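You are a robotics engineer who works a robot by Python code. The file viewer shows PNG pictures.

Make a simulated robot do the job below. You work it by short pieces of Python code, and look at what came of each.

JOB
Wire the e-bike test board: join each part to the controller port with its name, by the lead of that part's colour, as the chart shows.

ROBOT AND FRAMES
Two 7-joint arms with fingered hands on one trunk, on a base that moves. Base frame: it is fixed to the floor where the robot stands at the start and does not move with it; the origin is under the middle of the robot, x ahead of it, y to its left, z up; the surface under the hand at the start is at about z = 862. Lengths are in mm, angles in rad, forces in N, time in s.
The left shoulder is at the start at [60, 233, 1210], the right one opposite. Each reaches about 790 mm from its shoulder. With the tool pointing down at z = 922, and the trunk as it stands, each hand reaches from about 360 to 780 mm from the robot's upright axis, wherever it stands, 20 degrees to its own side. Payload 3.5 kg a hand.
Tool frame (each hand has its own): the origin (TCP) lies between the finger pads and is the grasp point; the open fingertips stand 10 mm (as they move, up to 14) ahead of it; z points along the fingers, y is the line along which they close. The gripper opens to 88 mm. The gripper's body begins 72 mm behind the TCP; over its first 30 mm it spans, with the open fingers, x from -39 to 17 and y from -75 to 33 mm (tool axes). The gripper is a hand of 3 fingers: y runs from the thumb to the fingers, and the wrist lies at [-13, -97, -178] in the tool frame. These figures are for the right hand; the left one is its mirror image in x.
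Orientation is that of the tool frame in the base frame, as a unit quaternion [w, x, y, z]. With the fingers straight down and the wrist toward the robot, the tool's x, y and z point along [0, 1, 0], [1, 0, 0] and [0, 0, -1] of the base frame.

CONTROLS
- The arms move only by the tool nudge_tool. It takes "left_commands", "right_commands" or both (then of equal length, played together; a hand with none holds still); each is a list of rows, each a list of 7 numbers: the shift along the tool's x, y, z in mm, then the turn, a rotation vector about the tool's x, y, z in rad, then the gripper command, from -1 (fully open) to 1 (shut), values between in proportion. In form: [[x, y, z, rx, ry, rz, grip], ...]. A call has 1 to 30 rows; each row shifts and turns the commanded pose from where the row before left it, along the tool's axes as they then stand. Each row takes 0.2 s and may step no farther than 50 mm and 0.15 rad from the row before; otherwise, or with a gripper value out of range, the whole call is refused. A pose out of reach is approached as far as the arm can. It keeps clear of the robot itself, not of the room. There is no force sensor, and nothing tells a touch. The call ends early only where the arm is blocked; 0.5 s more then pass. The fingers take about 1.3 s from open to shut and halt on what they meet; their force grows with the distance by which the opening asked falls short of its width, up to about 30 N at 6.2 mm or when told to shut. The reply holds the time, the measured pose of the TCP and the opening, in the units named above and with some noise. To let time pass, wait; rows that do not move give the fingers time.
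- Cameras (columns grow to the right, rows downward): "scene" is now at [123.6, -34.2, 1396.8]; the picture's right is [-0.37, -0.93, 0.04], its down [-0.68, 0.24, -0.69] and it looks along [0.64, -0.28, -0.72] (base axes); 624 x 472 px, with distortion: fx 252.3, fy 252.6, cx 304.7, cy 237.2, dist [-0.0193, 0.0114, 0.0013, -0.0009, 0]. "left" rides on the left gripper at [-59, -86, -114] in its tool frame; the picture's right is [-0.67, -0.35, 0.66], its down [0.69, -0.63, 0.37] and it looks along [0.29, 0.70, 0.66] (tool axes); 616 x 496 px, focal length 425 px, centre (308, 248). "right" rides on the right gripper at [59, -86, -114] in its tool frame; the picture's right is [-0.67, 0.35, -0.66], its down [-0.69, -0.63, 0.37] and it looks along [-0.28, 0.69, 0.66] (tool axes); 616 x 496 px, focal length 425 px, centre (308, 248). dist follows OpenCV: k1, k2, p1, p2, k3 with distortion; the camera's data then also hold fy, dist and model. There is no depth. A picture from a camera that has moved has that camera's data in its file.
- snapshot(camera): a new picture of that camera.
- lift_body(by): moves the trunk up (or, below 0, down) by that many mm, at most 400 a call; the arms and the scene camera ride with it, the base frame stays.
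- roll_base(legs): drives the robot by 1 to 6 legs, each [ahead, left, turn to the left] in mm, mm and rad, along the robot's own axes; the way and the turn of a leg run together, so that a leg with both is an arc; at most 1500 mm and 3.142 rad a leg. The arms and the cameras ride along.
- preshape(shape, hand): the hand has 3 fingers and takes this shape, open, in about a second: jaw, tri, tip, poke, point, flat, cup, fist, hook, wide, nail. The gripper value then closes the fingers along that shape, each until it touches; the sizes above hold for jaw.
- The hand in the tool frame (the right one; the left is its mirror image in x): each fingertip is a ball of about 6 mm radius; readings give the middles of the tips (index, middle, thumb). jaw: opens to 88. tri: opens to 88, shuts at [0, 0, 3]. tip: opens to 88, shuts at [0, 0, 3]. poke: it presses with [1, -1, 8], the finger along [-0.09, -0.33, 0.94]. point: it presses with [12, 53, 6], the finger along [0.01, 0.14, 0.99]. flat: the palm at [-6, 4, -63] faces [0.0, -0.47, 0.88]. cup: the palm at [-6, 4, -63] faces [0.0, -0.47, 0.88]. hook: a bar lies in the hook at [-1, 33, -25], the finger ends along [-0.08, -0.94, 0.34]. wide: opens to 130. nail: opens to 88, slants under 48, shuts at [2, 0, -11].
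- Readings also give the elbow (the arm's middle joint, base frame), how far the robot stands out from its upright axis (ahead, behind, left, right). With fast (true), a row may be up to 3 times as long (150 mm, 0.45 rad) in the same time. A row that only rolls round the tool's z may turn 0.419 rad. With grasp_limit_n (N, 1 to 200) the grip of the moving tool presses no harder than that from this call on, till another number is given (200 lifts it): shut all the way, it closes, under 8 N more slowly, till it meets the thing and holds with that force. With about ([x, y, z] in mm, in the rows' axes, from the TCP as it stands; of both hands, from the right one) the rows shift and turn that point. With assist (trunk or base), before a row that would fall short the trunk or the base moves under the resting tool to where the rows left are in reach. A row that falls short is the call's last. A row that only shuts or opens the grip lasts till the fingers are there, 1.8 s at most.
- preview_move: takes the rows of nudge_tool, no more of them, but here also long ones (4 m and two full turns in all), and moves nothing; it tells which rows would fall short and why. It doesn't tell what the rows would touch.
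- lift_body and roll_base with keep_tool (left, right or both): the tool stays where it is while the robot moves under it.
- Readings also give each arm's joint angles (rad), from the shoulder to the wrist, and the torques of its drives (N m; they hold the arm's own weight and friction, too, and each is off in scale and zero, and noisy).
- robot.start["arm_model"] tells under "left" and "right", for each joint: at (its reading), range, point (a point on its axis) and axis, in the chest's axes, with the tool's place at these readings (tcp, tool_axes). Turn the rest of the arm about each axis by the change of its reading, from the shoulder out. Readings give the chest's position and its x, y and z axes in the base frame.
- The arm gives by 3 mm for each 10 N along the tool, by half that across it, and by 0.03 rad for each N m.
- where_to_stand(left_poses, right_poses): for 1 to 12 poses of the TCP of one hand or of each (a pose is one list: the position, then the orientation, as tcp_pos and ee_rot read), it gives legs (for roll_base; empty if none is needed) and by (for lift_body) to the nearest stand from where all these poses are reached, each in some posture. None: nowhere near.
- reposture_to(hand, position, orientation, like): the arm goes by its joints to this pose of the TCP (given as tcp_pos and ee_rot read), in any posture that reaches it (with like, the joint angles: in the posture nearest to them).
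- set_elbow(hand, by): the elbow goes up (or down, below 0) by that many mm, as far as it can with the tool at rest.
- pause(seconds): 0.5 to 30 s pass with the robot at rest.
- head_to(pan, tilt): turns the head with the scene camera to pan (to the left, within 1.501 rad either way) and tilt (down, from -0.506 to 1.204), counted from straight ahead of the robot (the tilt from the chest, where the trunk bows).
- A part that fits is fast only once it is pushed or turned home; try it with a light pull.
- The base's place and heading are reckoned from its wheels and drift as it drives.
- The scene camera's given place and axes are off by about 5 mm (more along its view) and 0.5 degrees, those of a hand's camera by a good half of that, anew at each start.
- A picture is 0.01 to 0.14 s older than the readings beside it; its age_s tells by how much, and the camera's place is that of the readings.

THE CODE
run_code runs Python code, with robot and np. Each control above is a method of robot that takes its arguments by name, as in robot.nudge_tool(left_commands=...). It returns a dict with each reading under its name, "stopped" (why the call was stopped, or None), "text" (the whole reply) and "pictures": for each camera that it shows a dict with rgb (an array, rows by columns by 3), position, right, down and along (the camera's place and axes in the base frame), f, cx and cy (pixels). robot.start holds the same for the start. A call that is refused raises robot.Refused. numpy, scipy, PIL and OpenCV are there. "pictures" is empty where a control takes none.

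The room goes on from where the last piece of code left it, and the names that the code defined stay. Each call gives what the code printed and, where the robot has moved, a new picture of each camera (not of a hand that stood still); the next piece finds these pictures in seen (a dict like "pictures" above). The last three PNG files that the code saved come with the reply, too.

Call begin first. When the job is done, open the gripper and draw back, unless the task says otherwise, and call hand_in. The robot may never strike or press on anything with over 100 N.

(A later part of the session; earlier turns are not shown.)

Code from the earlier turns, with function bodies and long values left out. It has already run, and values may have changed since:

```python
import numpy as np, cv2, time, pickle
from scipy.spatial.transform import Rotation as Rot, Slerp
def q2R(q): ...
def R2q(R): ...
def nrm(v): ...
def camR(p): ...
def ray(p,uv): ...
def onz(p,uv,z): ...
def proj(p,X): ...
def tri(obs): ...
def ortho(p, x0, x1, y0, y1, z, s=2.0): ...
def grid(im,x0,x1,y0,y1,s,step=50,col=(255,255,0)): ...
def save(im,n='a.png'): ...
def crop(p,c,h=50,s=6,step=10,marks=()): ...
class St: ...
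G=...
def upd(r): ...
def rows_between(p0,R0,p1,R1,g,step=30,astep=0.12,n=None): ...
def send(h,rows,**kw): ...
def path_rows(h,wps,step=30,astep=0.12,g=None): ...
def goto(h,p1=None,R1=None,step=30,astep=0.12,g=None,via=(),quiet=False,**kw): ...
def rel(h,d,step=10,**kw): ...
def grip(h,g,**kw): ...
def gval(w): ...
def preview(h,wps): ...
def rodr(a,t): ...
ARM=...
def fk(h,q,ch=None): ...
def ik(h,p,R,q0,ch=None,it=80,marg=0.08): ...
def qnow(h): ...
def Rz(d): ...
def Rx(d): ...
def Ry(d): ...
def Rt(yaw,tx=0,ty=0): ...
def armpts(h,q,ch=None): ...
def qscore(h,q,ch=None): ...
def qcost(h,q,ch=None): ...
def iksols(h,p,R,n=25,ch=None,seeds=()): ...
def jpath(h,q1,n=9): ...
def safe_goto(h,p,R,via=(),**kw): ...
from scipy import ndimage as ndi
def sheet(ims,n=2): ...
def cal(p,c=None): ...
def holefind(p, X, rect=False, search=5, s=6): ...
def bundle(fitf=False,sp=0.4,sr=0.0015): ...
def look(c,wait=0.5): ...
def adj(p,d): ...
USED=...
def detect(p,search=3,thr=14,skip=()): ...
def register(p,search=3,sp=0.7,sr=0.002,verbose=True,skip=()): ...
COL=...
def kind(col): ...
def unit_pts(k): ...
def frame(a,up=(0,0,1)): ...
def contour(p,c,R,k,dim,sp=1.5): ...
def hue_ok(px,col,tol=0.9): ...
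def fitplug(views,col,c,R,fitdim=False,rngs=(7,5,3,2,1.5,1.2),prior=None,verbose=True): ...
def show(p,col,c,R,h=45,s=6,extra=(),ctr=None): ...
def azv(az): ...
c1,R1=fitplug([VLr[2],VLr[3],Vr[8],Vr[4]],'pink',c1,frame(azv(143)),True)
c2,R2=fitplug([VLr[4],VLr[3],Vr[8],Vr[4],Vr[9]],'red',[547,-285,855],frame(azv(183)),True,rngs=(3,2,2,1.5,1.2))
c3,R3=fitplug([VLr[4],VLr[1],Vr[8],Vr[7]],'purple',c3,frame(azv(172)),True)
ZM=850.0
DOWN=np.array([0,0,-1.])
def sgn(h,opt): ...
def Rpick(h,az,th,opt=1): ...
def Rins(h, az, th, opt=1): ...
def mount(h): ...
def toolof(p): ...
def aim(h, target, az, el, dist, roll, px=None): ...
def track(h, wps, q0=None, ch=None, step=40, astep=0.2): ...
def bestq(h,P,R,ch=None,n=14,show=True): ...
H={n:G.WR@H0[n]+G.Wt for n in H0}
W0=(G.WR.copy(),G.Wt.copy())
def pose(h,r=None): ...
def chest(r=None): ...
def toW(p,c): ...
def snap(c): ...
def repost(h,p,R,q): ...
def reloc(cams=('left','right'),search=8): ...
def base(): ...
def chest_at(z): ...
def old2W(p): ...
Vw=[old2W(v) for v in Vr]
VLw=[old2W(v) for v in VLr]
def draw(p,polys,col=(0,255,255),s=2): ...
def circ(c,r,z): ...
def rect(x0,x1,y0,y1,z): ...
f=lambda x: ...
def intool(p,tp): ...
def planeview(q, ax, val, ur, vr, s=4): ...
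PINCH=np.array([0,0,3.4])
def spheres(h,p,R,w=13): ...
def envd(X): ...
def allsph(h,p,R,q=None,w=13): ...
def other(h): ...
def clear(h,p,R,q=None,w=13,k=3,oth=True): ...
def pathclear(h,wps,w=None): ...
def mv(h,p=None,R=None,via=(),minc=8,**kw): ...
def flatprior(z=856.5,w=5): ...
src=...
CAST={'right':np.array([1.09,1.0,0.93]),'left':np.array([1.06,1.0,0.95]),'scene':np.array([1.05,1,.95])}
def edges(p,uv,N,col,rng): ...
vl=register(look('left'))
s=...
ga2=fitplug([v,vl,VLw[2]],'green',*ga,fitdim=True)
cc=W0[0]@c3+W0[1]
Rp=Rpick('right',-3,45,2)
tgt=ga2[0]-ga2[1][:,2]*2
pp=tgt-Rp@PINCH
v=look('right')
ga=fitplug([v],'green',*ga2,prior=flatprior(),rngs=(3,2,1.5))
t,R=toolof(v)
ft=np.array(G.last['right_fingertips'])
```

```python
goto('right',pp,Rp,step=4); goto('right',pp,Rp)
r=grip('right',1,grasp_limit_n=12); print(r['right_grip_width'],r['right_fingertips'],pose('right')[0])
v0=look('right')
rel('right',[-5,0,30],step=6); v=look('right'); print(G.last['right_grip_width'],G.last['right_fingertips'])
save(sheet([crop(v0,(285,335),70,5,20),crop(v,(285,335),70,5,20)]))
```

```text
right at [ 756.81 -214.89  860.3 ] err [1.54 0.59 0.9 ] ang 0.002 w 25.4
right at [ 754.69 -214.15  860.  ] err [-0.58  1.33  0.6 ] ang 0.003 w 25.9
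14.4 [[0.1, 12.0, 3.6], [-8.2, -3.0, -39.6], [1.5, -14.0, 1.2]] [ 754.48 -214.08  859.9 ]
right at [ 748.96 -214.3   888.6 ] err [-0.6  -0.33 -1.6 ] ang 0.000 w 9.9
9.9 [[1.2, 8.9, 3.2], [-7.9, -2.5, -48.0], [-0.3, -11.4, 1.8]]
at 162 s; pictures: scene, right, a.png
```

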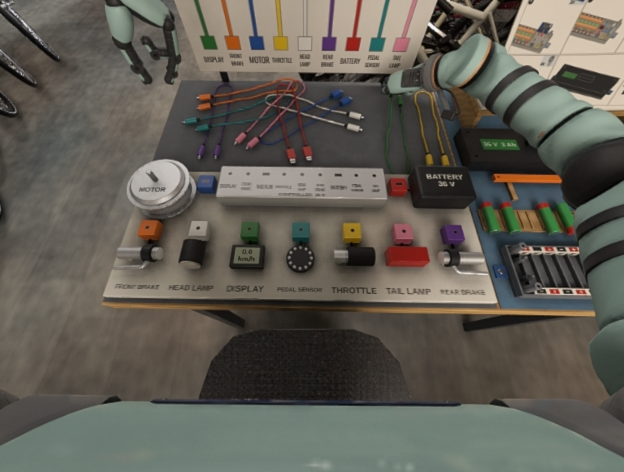

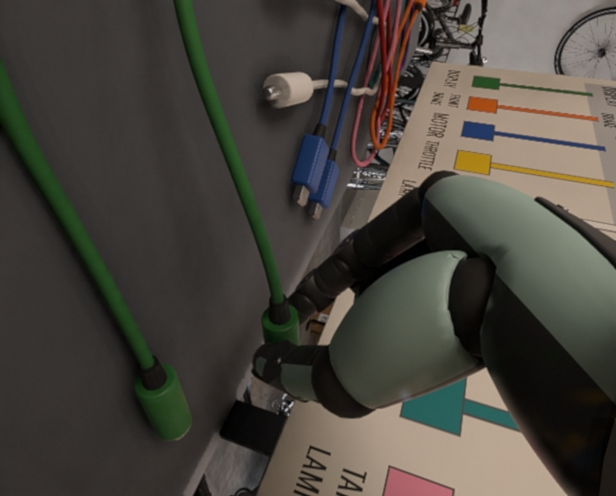

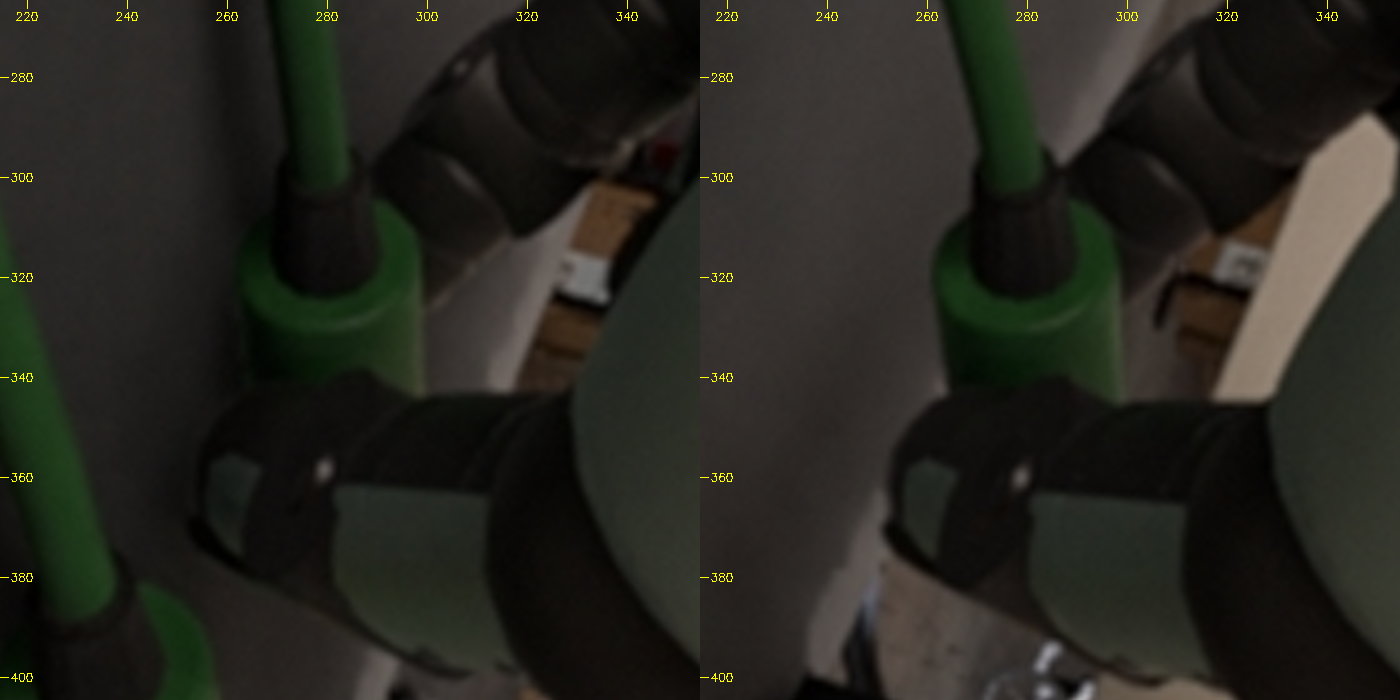

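```python
mv('right',[690,-190,950],None)
r=upd(robot.lift_body(by=70,keep_tool='both')); print(chest()[0],qnow('right'))
mv('left',[430,330,1060],Rt(-75,5,-10))
Ri=Rins('right',95,45,2)
mv('right',[520,20,975],Ri,via=[([600,-100,990],Rt(50,0,0))],step=20,astep=0.09)
```

```text
right at [ 689.9  -191.48  949.  ] err [-0.1  -1.48 -1.  ] ang 0.003 w 10.5
   q [ 1.41  1.08 -1.17  1.44 -1.59  0.63  1.74] clr (42.4, 'wrist', 'stand')
[   3.43  -10.08 1181.8 ] [ 1.23  0.89 -1.15  1.2  -1.47  0.57  1.49]
left at [ 428.05  328.63 1059.  ] err [-1.95 -1.37 -1.  ] ang 0.008 w 12.1
   q [ 0.76  1.25 -0.23  1.65  2.64 -2.11  0.01] clr (119.2, 'itip', 'axle')
right at [519.4   20.78 978.1 ] err [-0.6   0.78  3.1 ] ang 0.003 w 11.0
   q [ 1.7   0.83 -1.81  1.83  0.5  -0.47  2.63] clr (71.2, 'ttip', 'ctrl')
at 173 s; pictures: scene, right, left
```

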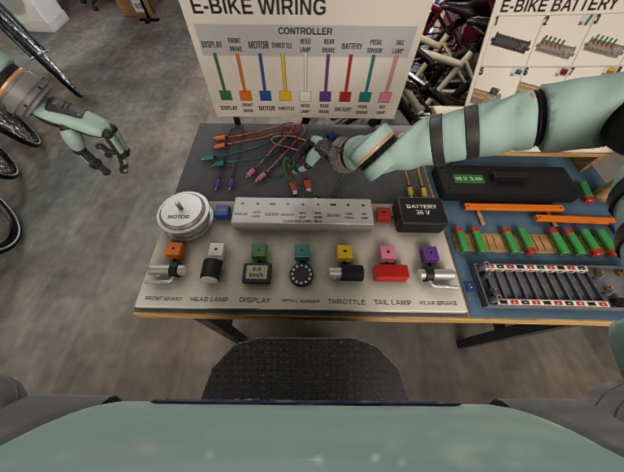

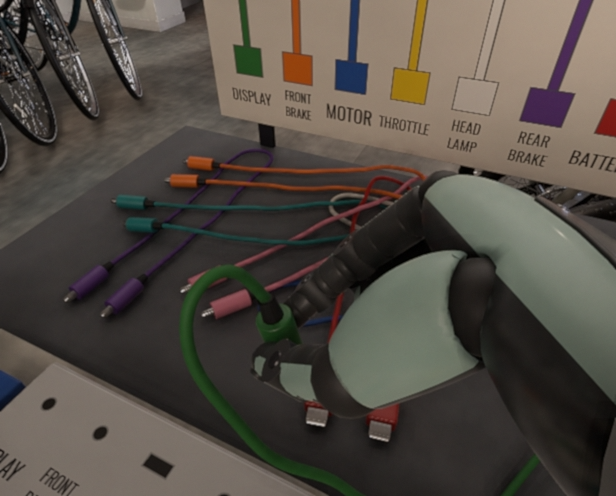

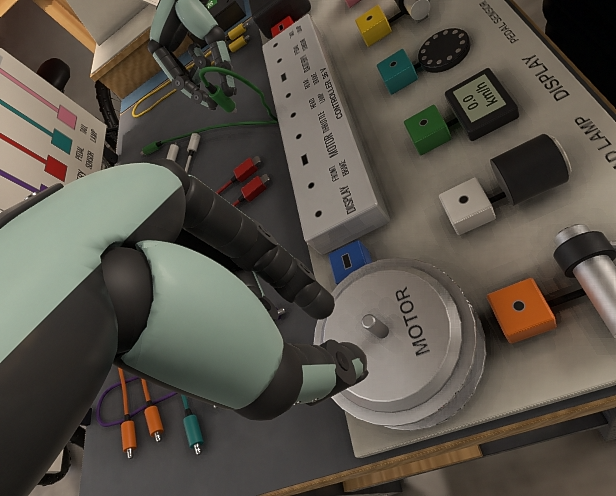

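```python
src=r'''
def obs_options(h,target,azs,els=(-25,),dists=(240,),rolls=(0,),px=None,minc=20):
    out=[]
    for az in azs:
      for el in els:
        for d in dists:
          for roll in rolls:
            p,R=aim(h,target,az,el,d,roll,px); t=track(h,[(p,R)])
            if t is None: continue
            c=clear(h,p,R,t[-1],k=1)[0]
            if c[0]>minc: out.append((qcost(h,t[-1]),az,el,d,roll,p,R,c))
    return out
'''
open('lib18.py','w').write(src); exec(src)
tg=H['c_green']+[0,0,25+25]
mv('right',tg-Ri@PINCH,Ri,step=15)
for o in obs_options('left',H['c_green']+[0,0,25],(-50,-70,-90,-110,-130),dists=(230,),rolls=(-40,-10,20),px=(470,200)): print('%.2f'%o[0],o[1:6],o[7])
```

```text
right at [481.2  141.44 947.  ] err [ 1.   -0.46 -1.34] ang 0.003 w 10.5
   q [ 1.55  0.48 -1.61  1.71  0.62 -0.81  2.62] clr (43.1, 'itip', 'ctrl')
0.86 (-90, -25, 230, 20, array([539.2 , 240.22, 938.  ])) (37.1, 'ttip', 'motor')
at 176 s; pictures: scene, right
```

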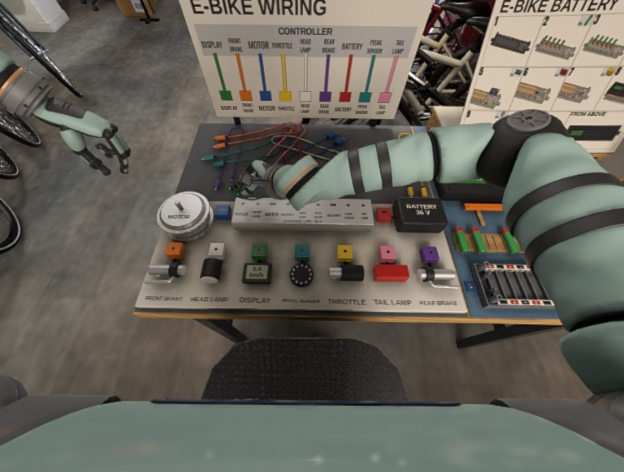

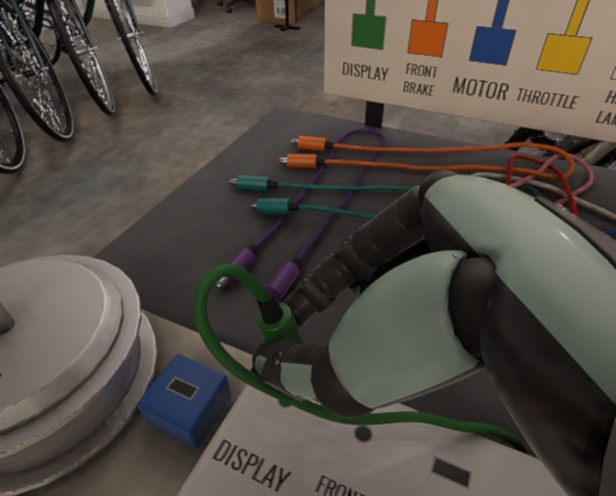

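```python
src=r'''
def ikc(h,p,R,q0,ch=None,n=3):
    A=ARM[h]; q,ok=ik(h,p,R,q0,ch,it=25,marg=0.02)
    for k in range(n):
        pc,Rc,pts,axs=fk(h,q,ch); J=np.vstack([np.cross(axs,pc-pts).T/300,axs.T]); nv=np.linalg.svd(J)[2][-1]
        g=np.exp(-(q-A['rng'][:,0])/.3)-np.exp(-(A['rng'][:,1]-q)/.3); q2,ok2=ik(h,p,R,q+nv*np.clip(nv@g*0.6,-.15,.15),ch,it=15,marg=0.02)
        if ok2 or not ok: q,ok=q2,ok2
    return q,ok
def track(h,wps,q0=None,ch=None,step=40,astep=0.2):
    q=qnow(h) if q0 is None else q0; p,R=fk(h,q,ch)[:2]; out=[]
    for p1,R1 in wps:
        rv=Rot.from_matrix(R.T@R1).as_rotvec(); n=max(1,int(np.linalg.norm(p1-p)/step),int(np.linalg.norm(rv)/astep))
        for i in range(1,n+1):
            q,ok=ikc(h,p+(p1-p)*i/n,R@Rot.from_rotvec(rv*i/n).as_matrix(),q,ch,n=2)
            if not ok: return None
            out.append(q)
        p,R=p1,R1
    return out
'''
open('lib19.py','w').write(src); exec(src)
upd(robot.set_elbow(hand='left',by=90)); print(qnow('left'))
for o in obs_options('left',H['c_green']+[0,0,25],(-40,-65,-90,-110,-130),dists=(230,),rolls=(-40,-10,20),px=(470,200),minc=-50): print('%.2f'%o[0],o[1:6],o[7])
```

```text
[ 1.1   1.54 -0.87  1.67  2.72 -1.67 -0.37]
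2.86 (-40, -25, 230, -40, array([399.04, 222.53, 902.89])) (-13.5, 'mpip', 'motor')
2.59 (-40, -25, 230, -10, array([422.92, 242.76, 914.22])) (-6.2, 'mpip', 'axle')
2.34 (-40, -25, 230, 20, array([444.57, 251.31, 938.  ])) (14.9, 'ttip', 'motor')
0.88 (-65, -25, 230, -40, array([439.69, 249.41, 902.89])) (-16.5, 'itip', 'motor')
0.66 (-65, -25, 230, -10, array([469.88, 257.66, 914.22])) (-11.6, 'tdip', 'axle')
0.47 (-65, -25, 230, 20, array([493.11, 256.26, 938.  ])) (14.9, 'ttip', 'motor')
1.57 (-90, -25, 230, -40, array([487.89, 256.59, 902.89])) (-11.0, 'ttip', 'motor')
1.55 (-90, -25, 230, -10, array([518.73, 251.31, 914.22])) (4.9, 'ttip', 'motor')
1.05 (-90, -25, 230, 20, array([539.2 , 240.22, 938.  ])) (37.1, 'ttip', 'motor')
at 178 s; pictures: scene
```

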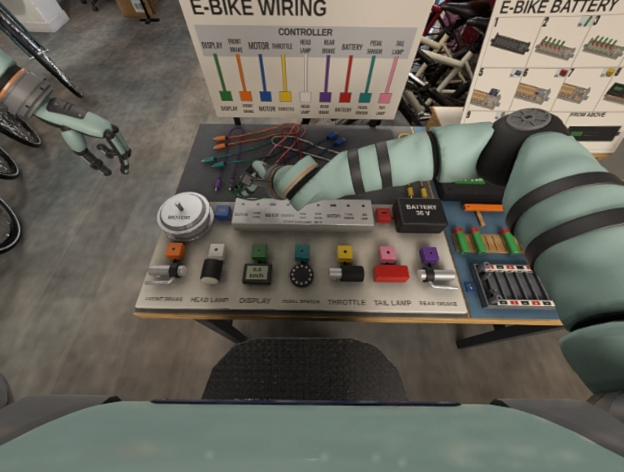

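```python
src=r'''
def lookfrom(h,target,az,el,dist,roll,px=(470,200),via=(),**kw):
    p,R=aim(h,target,az,el,dist,roll,px); mv(h,p,R,via=via,minc=15,quiet=True,**kw); print('   q',qnow(h)); return register(look(h))
'''
open('lib20.py','w').write(src); exec(src)
T=H['c_green']+[0,0,25]
L1=lookfrom('left',T,-45,-25,235,40); R0_=register(look('right',0))
L2=lookfrom('left',T,-92,-25,230,30)
tp=toolof(R0_); print(tp[0],pose('right')[0])
c0=tp[0]+tp[1]@PINCH+[0,0,-2]
cg,Rg=fitplug([L1,L2,R0_],'green',c0,frame(DOWN,(0,1,0)),fitdim=True)
save(sheet([show(L1,'green',cg,Rg,50,5),show(L2,'green',cg,Rg,50,5),show(R0_,'green',cg,Rg,50,5)],3)); save(L1['rgb'],'b.png')
```

```text
q [ 0.54  1.57 -0.82  2.08  2.19 -0.09 -0.72]
left reg 8 rms 0.14 d [0.14 0.5  0.27] [-1.21 -0.58 -0.11]
right reg 3 rms 0.20 d [ 0.26 -0.06  1.28] [ 0.01 -0.38 -2.  ]
   q [ 0.95  0.84 -0.59  0.92  2.77 -1.76 -0.79]
left reg 3 rms 0.13 d [-0.03  1.47 -0.39] [-0.58 -0.26  1.  ]
[481.33 140.28 947.21] [479.67 140.84 946.7 ]
green c [479.01 142.32 942.25] axis [0.056, -0.211, -0.976] az -75.2 n [(67, 106), (75, 109), (36, 131)] mad 0.23 [ 6.35  6.35 13.64]
at 184 s; pictures: scene, left, a.png, b.png
```

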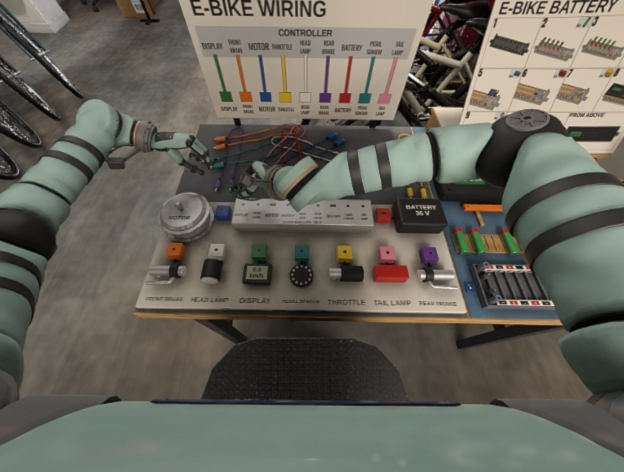

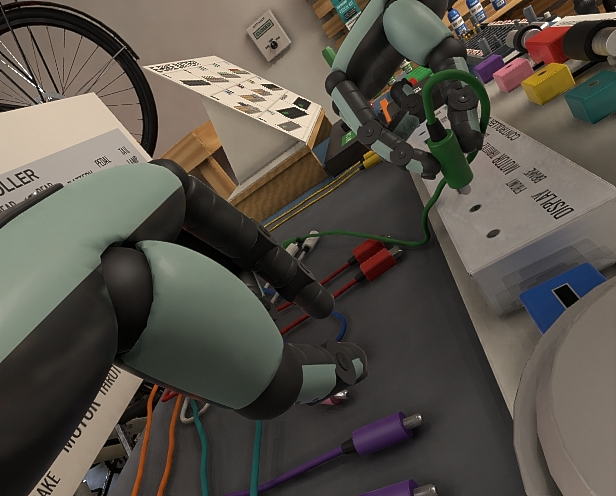

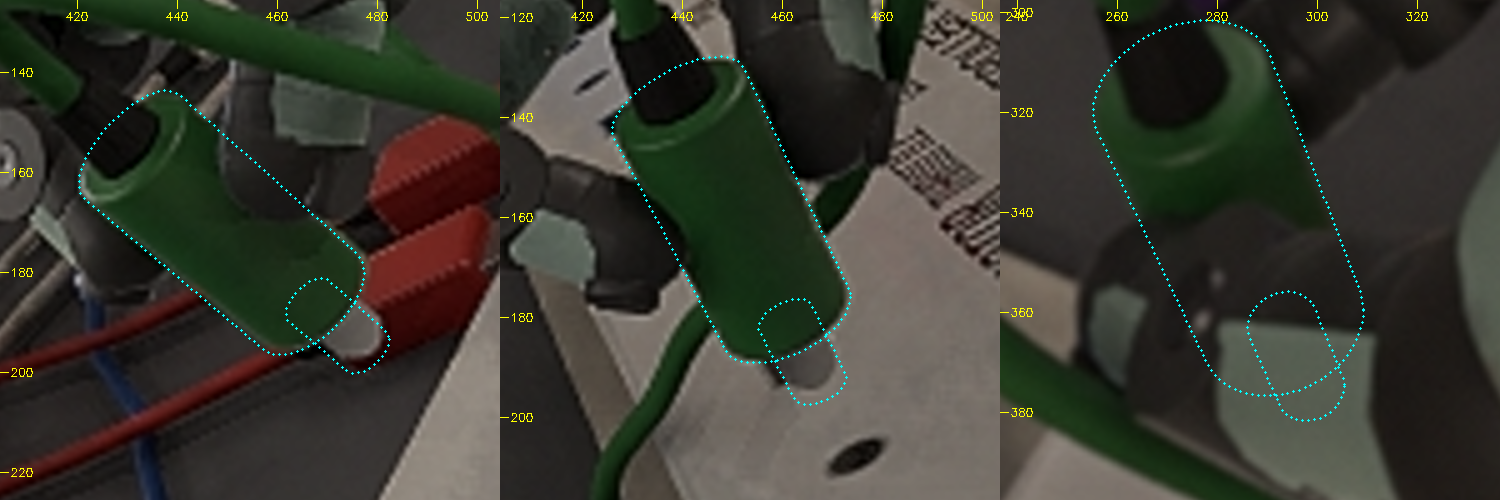

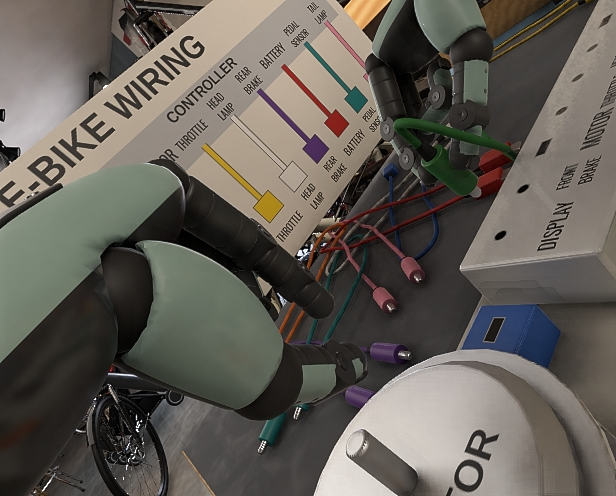

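```python
src=r'''
def rot_to(a,b):
    ax=np.cross(a,b); s=np.linalg.norm(ax); return np.eye(3) if s<1e-9 else Rot.from_rotvec(ax/s*np.arctan2(s,a@b)).as_matrix()
def tipof(c,R): return c+R[:,2]*(14+8.5)
'''
open('lib21.py','w').write(src); exec(src)
grip('right',1,grasp_limit_n=24); print(G.last['right_grip_width'],G.last['right_fingertips'])
for k in range(3):
    L2=register(look('left',2.0),verbose=False); R0_=register(look('right',0),verbose=False)
    c_,R_=fitplug([L2,R0_],'green',cg,Rg,rngs=(4,2,1.5,1.2)); print(G.last['right_grip_width'])
cg,Rg=c_,R_
p,R=pose('right'); Q=rot_to(Rg[:,2],DOWN); cn=H['c_green']+[0,0,22.5+15]
mv('right',cn+Q@(p-cg),Q@R)
L2=register(look('left')); R0_=register(look('right',0))
cg,Rg=fitplug([L2,R0_],'green',cn,Q@Rg)
save(sheet([show(L2,'green',cg,Rg,50,6),show(R0_,'green',cg,Rg,50,6)]))
```

```text
7.5 [[1.0, 6.7, 2.6], [-8.0, -2.0, -48.7], [-0.7, -10.7, 1.8]]
green c [479.51 140.24 941.  ] axis [0.068, -0.289, -0.955] az -76.7 n [(69, 107), (38, 136)] mad 0.22 
7.5
green c [479.5  140.3  941.01] axis [0.068, -0.29, -0.955] az -76.7 n [(65, 107), (35, 136)] mad 0.20 
7.5
green c [479.52 140.25 941.  ] axis [0.07, -0.29, -0.955] az -76.5 n [(69, 107), (37, 136)] mad 0.21 
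7.5
right at [482.83 142.16 939.7 ] err [0.7 0.1 0.4] ang 0.007 w 6.5
   q [ 1.22  0.49 -1.38  1.65  0.32 -0.58  2.59] clr (34.6, 'itip', 'ctrl')
left reg 3 rms 0.22 d [ 0.5   2.67 -0.58] [ 4.28 -2.78 -1.52]
right reg 2 rms 0.01 d [ 0.72 -0.76  0.07] [ 0.98  0.89 -0.51]
green c [480.8  145.2  933.53] axis [0.124, 0.024, -0.992] az 10.8 n [(87, 113), (21, 131)] mad 0.19
at 193 s; pictures: scene, right, a.png
```

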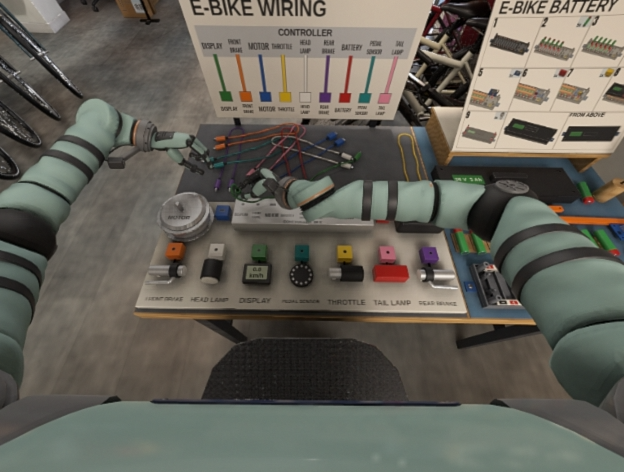

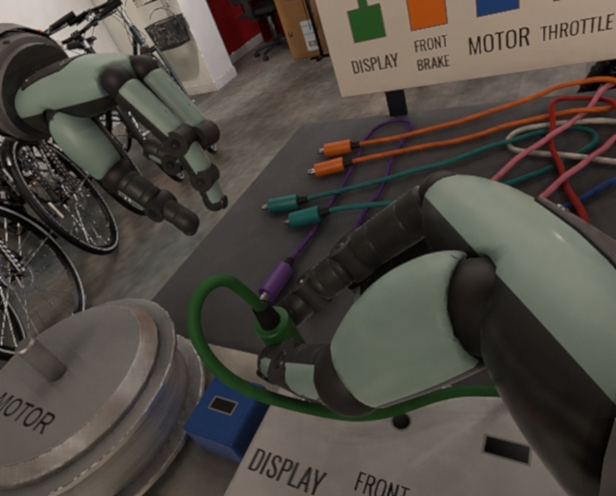

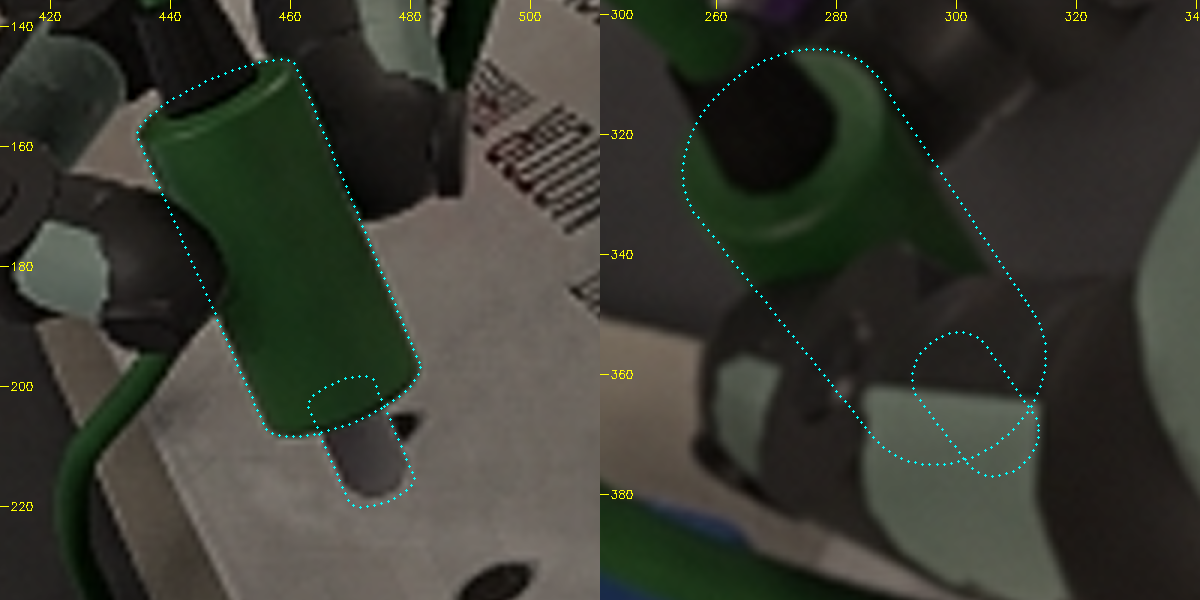

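```python
def align(h,c,Rp_,n,gap,rot=True,minc=1):
    p,R=pose(h); Q=rot_to(Rp_[:,2],DOWN) if rot else np.eye(3)
    tip=tipof(c,Rp_); tn=H[n]+[0,0,gap]
    mv(h,tn+Q@(p-tip),Q@R,minc=minc,step=8,astep=0.05,quiet=True); return tn+Q@(c-tip),Q@Rp_
cg,Rg=align('right',cg,Rg,'c_green',5)
T=H['c_green']+[0,0,15]
L2=register(look('left')); R0_=register(look('right',0))
L1=lookfrom('left',T,-50,-25,235,40)
cg,Rg=fitplug([L1,L2,R0_],'green',cg,Rg); print('tip-hole',tipof(cg,Rg)-H['c_green'],G.last['right_grip_width'],G.last['right_fingertips'])
save(sheet([show(x,'green',cg,Rg,50,5,extra=[H['c_green']]) for x in(L1,L2,R0_)],3))
```

```text
left reg 3 rms 0.18 d [ 0.63  1.61 -0.53] [-0.75 -3.49 -0.54]
right reg 2 rms 0.01 d [ 0.28  0.06 -0.29] [-0.14  0.36  0.03]
Traceback (most recent call last):
  File "code48", line 9, in <module>
    L1=lookfrom('left',T,-50,-25,235,40)
RuntimeError: clearance (9.0, 'ttip', 'axle')
at 195 s; pictures: scene, right
```

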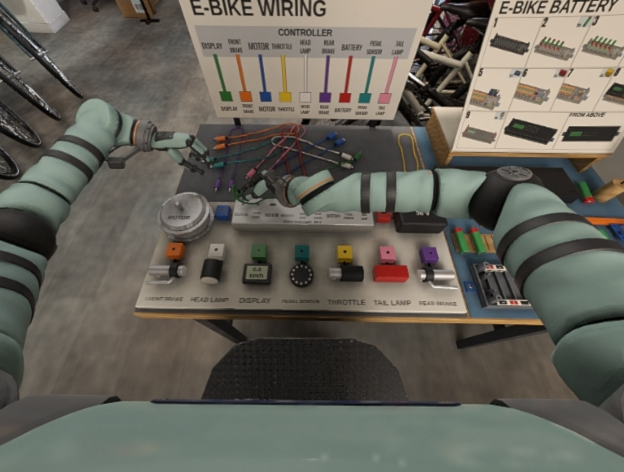

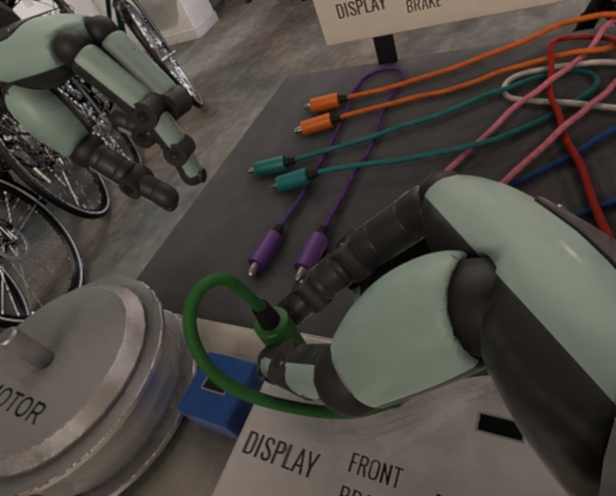

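```python
L1=lookfrom('left',T+[0,0,15],-42,-25,235,40)
cg,Rg=fitplug([L1,L2,R0_],'green',cg,Rg); print('tip-hole',tipof(cg,Rg)-H['c_green'],G.last['right_grip_width'],G.last['right_fingertips'])
save(sheet([show(x,'green',cg,Rg,50,5,extra=[H['c_green']]) for x in(L1,L2,R0_)],3))
```

```text
q [ 0.15  1.32 -0.27  2.12  1.48 -0.42  0.02]
left reg 6 rms 0.09 d [0.55 0.   0.17] [-1.29 -0.13  0.15]
green c [481.28 143.95 923.62] axis [0.006, -0.028, -1.0] az -77.2 n [(61, 106), (85, 110), (28, 131)] mad 0.24 
tip-hole [ 1.42 -0.97  5.2 ] 6.3 [[1.4, 8.0, 4.1], [-8.0, -2.0, -48.7], [-1.9, -10.3, 1.6]]
at 197 s; pictures: scene, left, a.png
```

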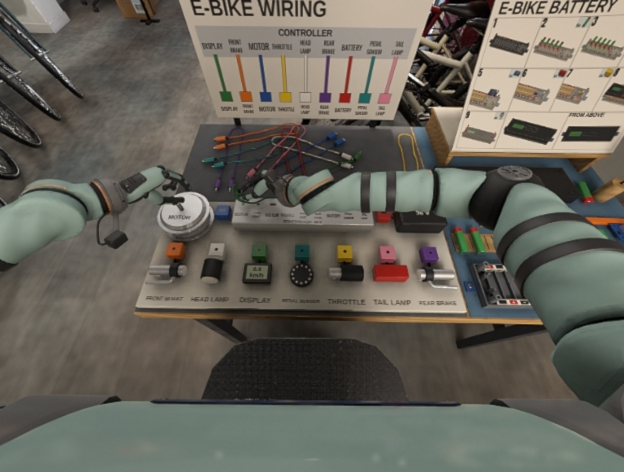

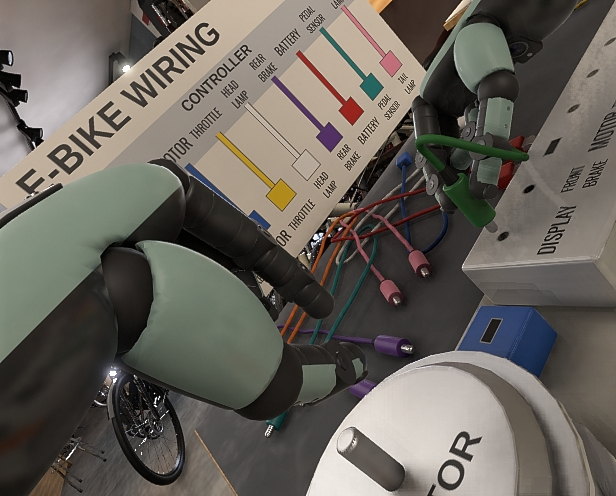

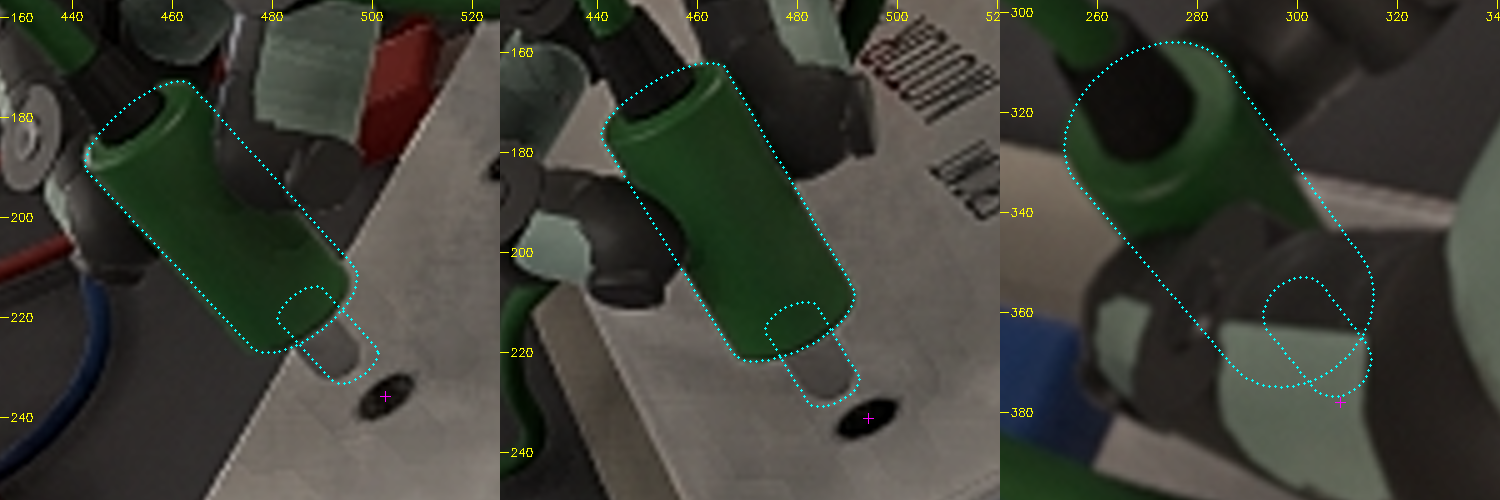

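```python
src=r'''
def stepw(h,d,n=1,g=None):
    p,R=pose(h); g=G.grip[h] if g is None else g; v=R.T@np.array(d,float)/n
    return send(h,[[float(v[0]),float(v[1]),float(v[2]),0,0,0,g]]*n)
'''
open('lib22.py','w').write(src); exec(src)
ims=[]
for d in([-1.4,1.0,-3.5],[0,0,-3],[0,0,-3]):
    stepw('right',d,2); L=register(look('left'),verbose=False,skip=['c_green']); Rr=look('right',0)
    cg,Rg=fitplug([L,Rr],'green',cg+d,Rg,rngs=(4,2,1.5)); print('tip-hole',tipof(cg,Rg)-H['c_green'],pose('right')[0],G.last['right_grip_width'])
    ims.append(show(L,'green',cg,Rg,45,6,extra=[H['c_green']]))
save(sheet(ims,3))
```

```text
green c [479.52 145.39 918.79] axis [0.103, -0.079, -0.991] az -37.5 n [(76, 104), (16, 129)] mad 0.18 
tip-hole [ 1.85 -0.69  0.55] [482.   144.57 924.3 ] 6.3
green c [479.14 145.77 917.77] axis [0.042, -0.024, -0.999] az -30.1 n [(76, 106), (29, 131)] mad 0.19 
tip-hole [ 0.08  0.92 -0.64] [482.19 143.89 922.3 ] 6.3
green c [480.64 144.67 915.22] axis [0.045, -0.076, -0.996] az -59.5 n [(74, 104), (37, 132)] mad 0.18 
tip-hole [ 1.66 -1.34 -3.12] [482.75 142.75 920.7 ] 5.3
at 201 s; pictures: scene, right, a.png
```

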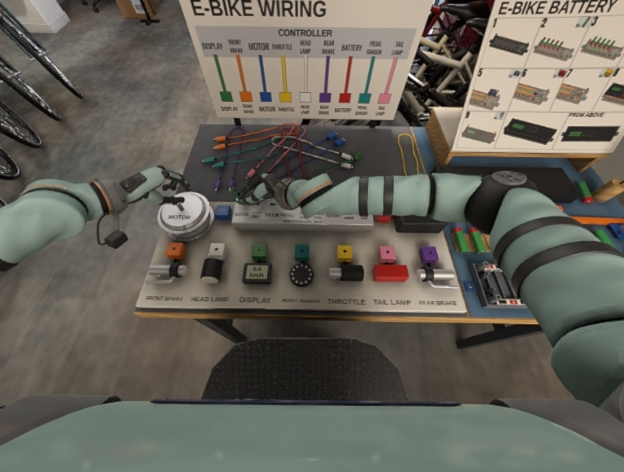

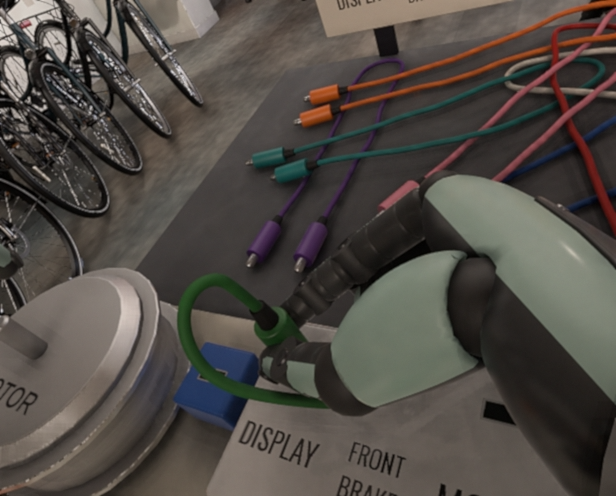

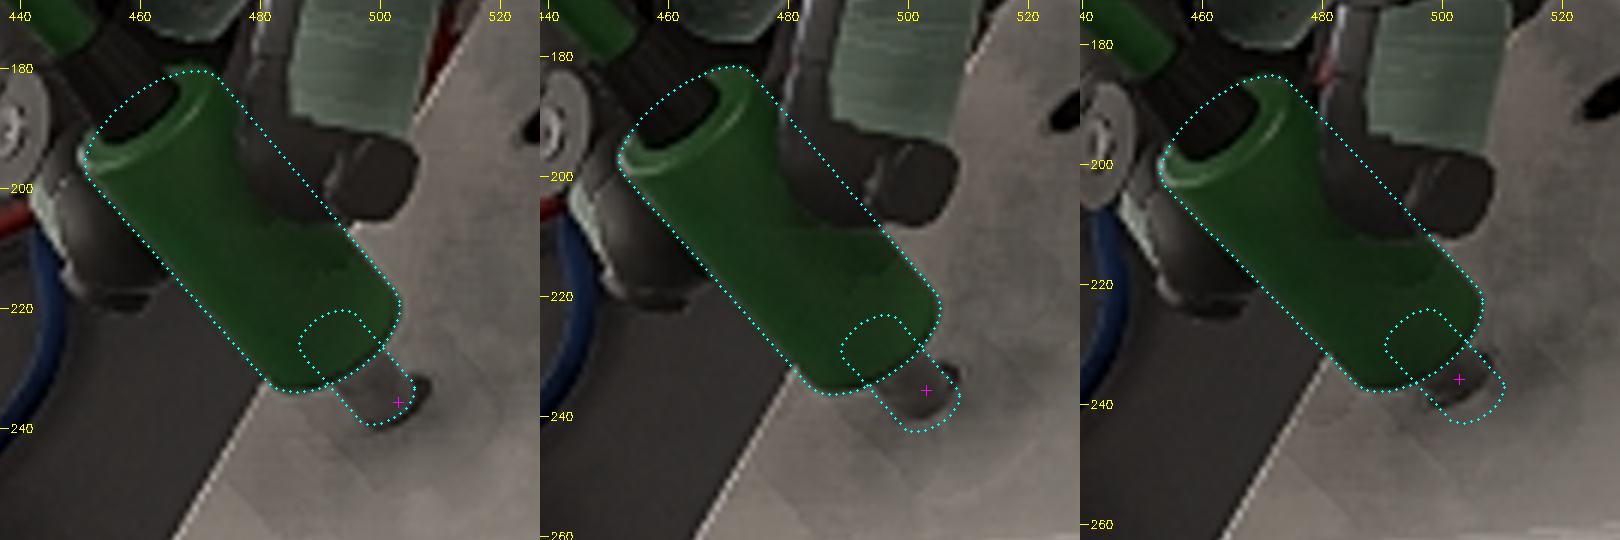

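```python
ims=[]
for d in([-0.5,0.5,-3],[0,0,-3],[0,0,-2.5]):
    stepw('right',d,2); L=register(look('left'),verbose=False,skip=['c_green']); Rr=look('right',0)
    hp=lambda c,R: (tipof(c,R)-H['c_green'])[:2]*2
    cg,Rg=fitplug([L,Rr],'green',cg+[0,0,-1.5],Rg,rngs=(4,2,1.5),prior=hp); print('face gap',cg[2]-14-H['c_green'][2],pose('right')[0],G.last['right_grip_width'],G.last['right_fingertips'],G.last['right_joint torques'])
    ims.append(show(L,'green',cg,Rg,45,6,extra=[H['c_green']]))
save(sheet(ims,3))
```

```text
green c [477.38 147.02 915.57] axis [0.119, -0.121, -0.985] az -45.6 n [(74, 104), (0, 133)] mad 0.14 
face gap 5.633784813629518 [481.75 144.94 919.1 ] 4.8 [[1.1, 7.1, 3.7], [-8.0, -2.0, -48.7], [-2.1, -9.3, 1.8]] [9.79, 2.04, 1.15, 1.52, 0.22, -0.47, -0.24]
green c [478.55 147.05 914.23] axis [0.062, -0.126, -0.99] az -63.8 n [(69, 104), (0, 136)] mad 0.26 
face gap 4.293807967126668 [482.41 143.82 917.6 ] 4.8 [[1.1, 7.1, 3.7], [-8.0, -2.0, -48.7], [-0.9, -11.1, 2.3]] [8.58, 1.72, -0.48, 0.52, 0.31, -0.92, -0.35]
green c [479.09 145.97 910.26] axis [0.034, -0.085, -0.996] az -68.4 n [(68, 104), (30, 134)] mad 0.22 
face gap 0.32927836151554857 [481.85 143.44 913.8 ] 4.8 [[1.1, 7.1, 3.7], [-8.0, -2.0, -48.7], [-0.9, -11.1, 2.3]] [8.88, 1.43, 0.22, 1.57, 0.25, -0.54, -0.3]
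at 204 s; pictures: scene, right, a.png
```

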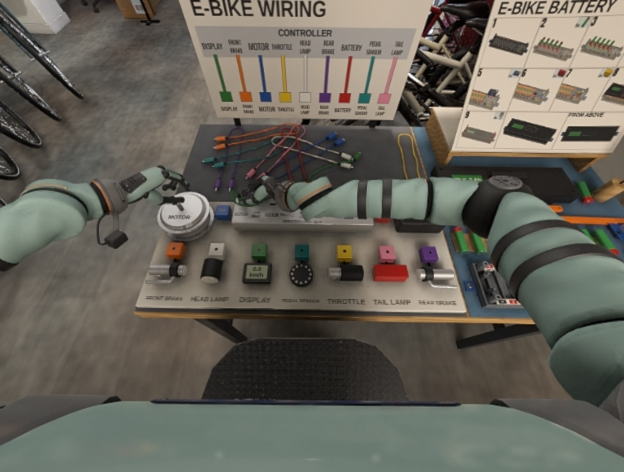

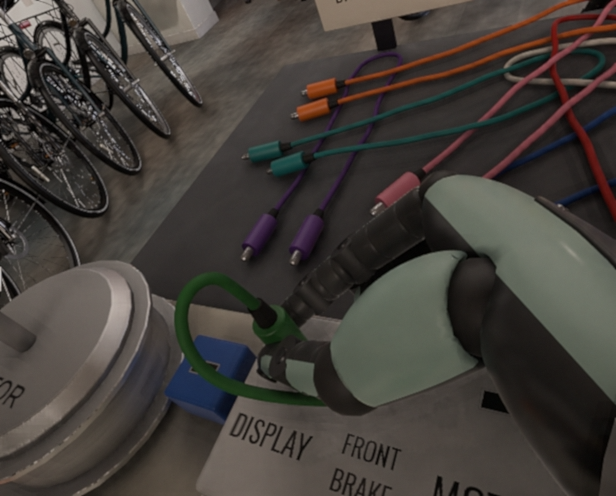

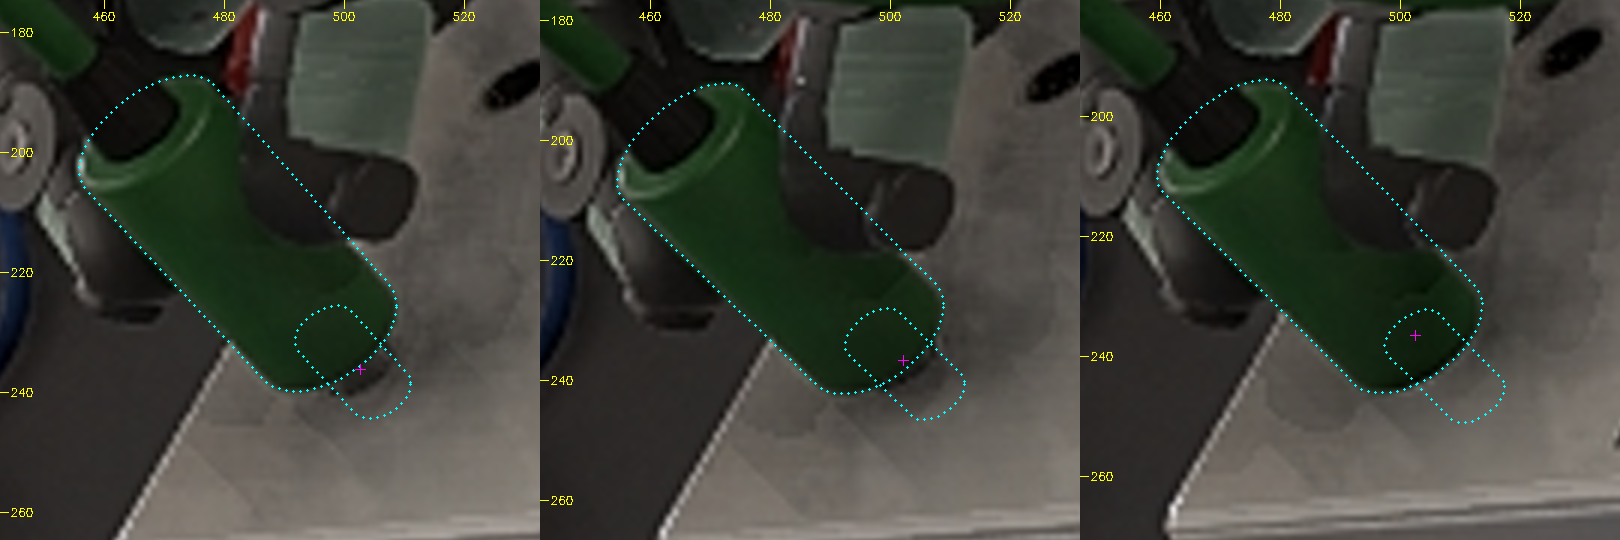

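```python
stepw('right',[0,0,-2.5],2); L=register(look('left'),verbose=False,skip=['c_green'])
up=lambda n: (lambda c,R: np.r_[(c-H[n])[:2]*3,R[:2,2]*30])
c_,R_=fitplug([L],'green',cg,Rg,rngs=(3,2,1.5),prior=up('c_green')); print(c_[2]-14-H['c_green'][2],pose('right')[0],G.last['right_joint torques'])
stepw('right',[0,0,3],2); print(pose('right')[0])
grip('right',gval(24)); p,R=pose('right'); print(p,G.last['right_grip_width'])
USED.add('c_green')
goto('right',p-R[:,2]*25+[0,0,8],R,step=8)
L=register(look('left')); Rr=register(look('right',0))
c_,R_=fitplug([L,Rr],'green',H['c_green']+[0,0,14],frame(DOWN,(0,1,0)),rngs=(3,2,1.5)); print('gap',c_-H['c_green']-[0,0,14])
save(sheet([show(L,'green',c_,R_,45,6),show(Rr,'green',c_,R_,45,6)]))
```

```text
green c [480.26 144.56 909.49] axis [-0.004, -0.019, -1.0] az -102.7 n [(72, 105)] mad 0.54 
-0.4468200725200404 [482.6  143.14 914.3 ] [7.41, 1.8, -1.32, 0.7, 0.36, -0.98, -0.4]
[482.42 142.91 914.9 ]
[481.35 143.38 910.7 ] 25.6
right at [485.64 121.45 930.4 ] err [ 0.38 -0.19 -0.01] ang 0.000 w 24.4
left reg 5 rms 0.07 d [ 0.36  1.22 -0.39] [-1.96 -0.04 -1.05]
right reg 2 rms 0.02 d [ 0.45 -0.07  0.41] [0.68 1.36 0.32]
green c [480.26 144.47 909.32] axis [0.033, -0.041, -0.999] az -51.2 n [(90, 104), (41, 118)] mad 0.30 
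gap [ 0.26  0.17 -0.61]
at 209 s; pictures: scene, right, a.png
```

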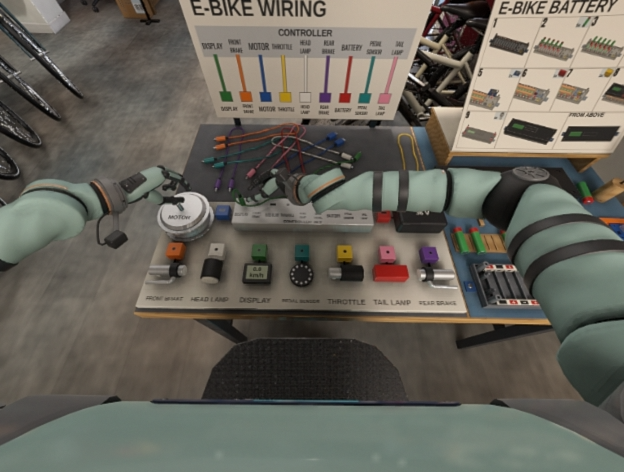

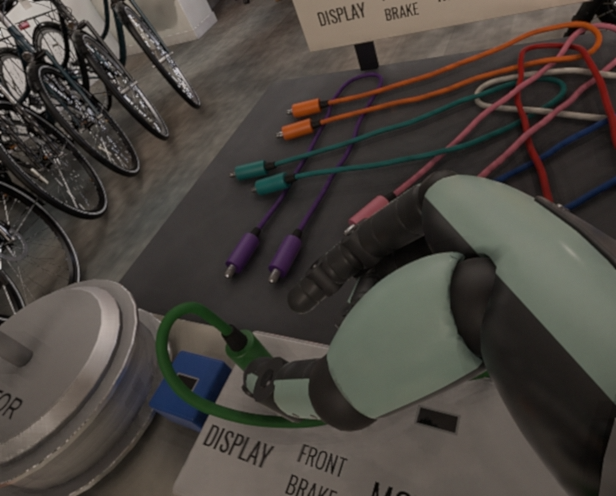

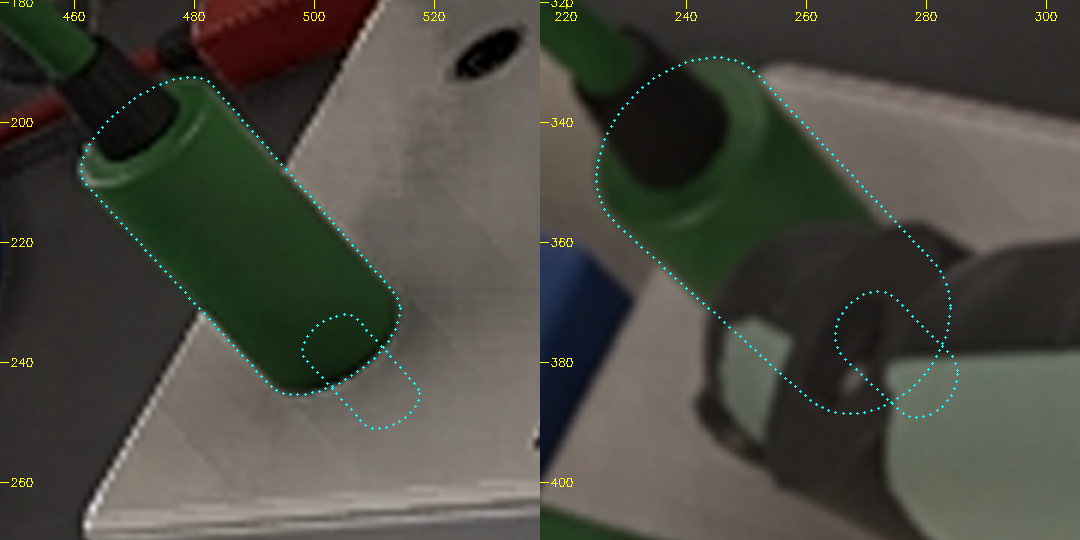

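```python
p,R=pose('right'); mv('right',p+[5,-50,60],R,minc=0)
mv('right',[520,-120,1040],Rt(50,10,10))
mv('left',pose('left')[0]+[0,30,60],None)
src=r'''
def overview(x0=230,x1=850,y0=-370,y1=370,z=858,s=1.7,name='a.png'):
    sc=look('scene'); save(grid(ortho(sc,x0,x1,y0,y1,z,s),x0,x1,y0,y1,s),name); return sc
'''
open('lib23.py','w').write(src); exec(src)
mv('right',[480,-300,1080],Rt(60,15,0))
sc=overview()
```

```text
right at [489.99  72.8  990.7 ] err [-0.76  1.44  0.3 ] ang 0.000 w 24.4
   q [ 1.41  0.76 -1.48  1.82  0.63 -0.48  2.56] clr (33.3, 'itip', 'rel_c_green')
right at [ 519.52 -119.59 1041.6 ] err [-0.48  0.41  1.6 ] ang 0.005 w 24.3
   q [ 2.35  0.74 -2.55  1.59 -0.14  0.65  2.22] clr (90.8, 'itip', 'ctrl')
left at [ 454.25  284.15 1024.8 ] err [0.77 1.06 0.6 ] ang 0.000 w 12.1
   q [ 0.08  1.49 -0.08  2.11  1.86 -0.45 -0.16] clr (46.3, 'ttip', 'axle')
right at [ 479.33 -300.95 1078.5 ] err [-0.67 -0.95 -1.5 ] ang 0.005 w 24.3
   q [ 2.27  1.38 -2.26  1.73 -1.1   1.08  2.18] clr (139.8, 'itip', 'ctrl')
at 216 s; pictures: scene, right, left, a.png
```

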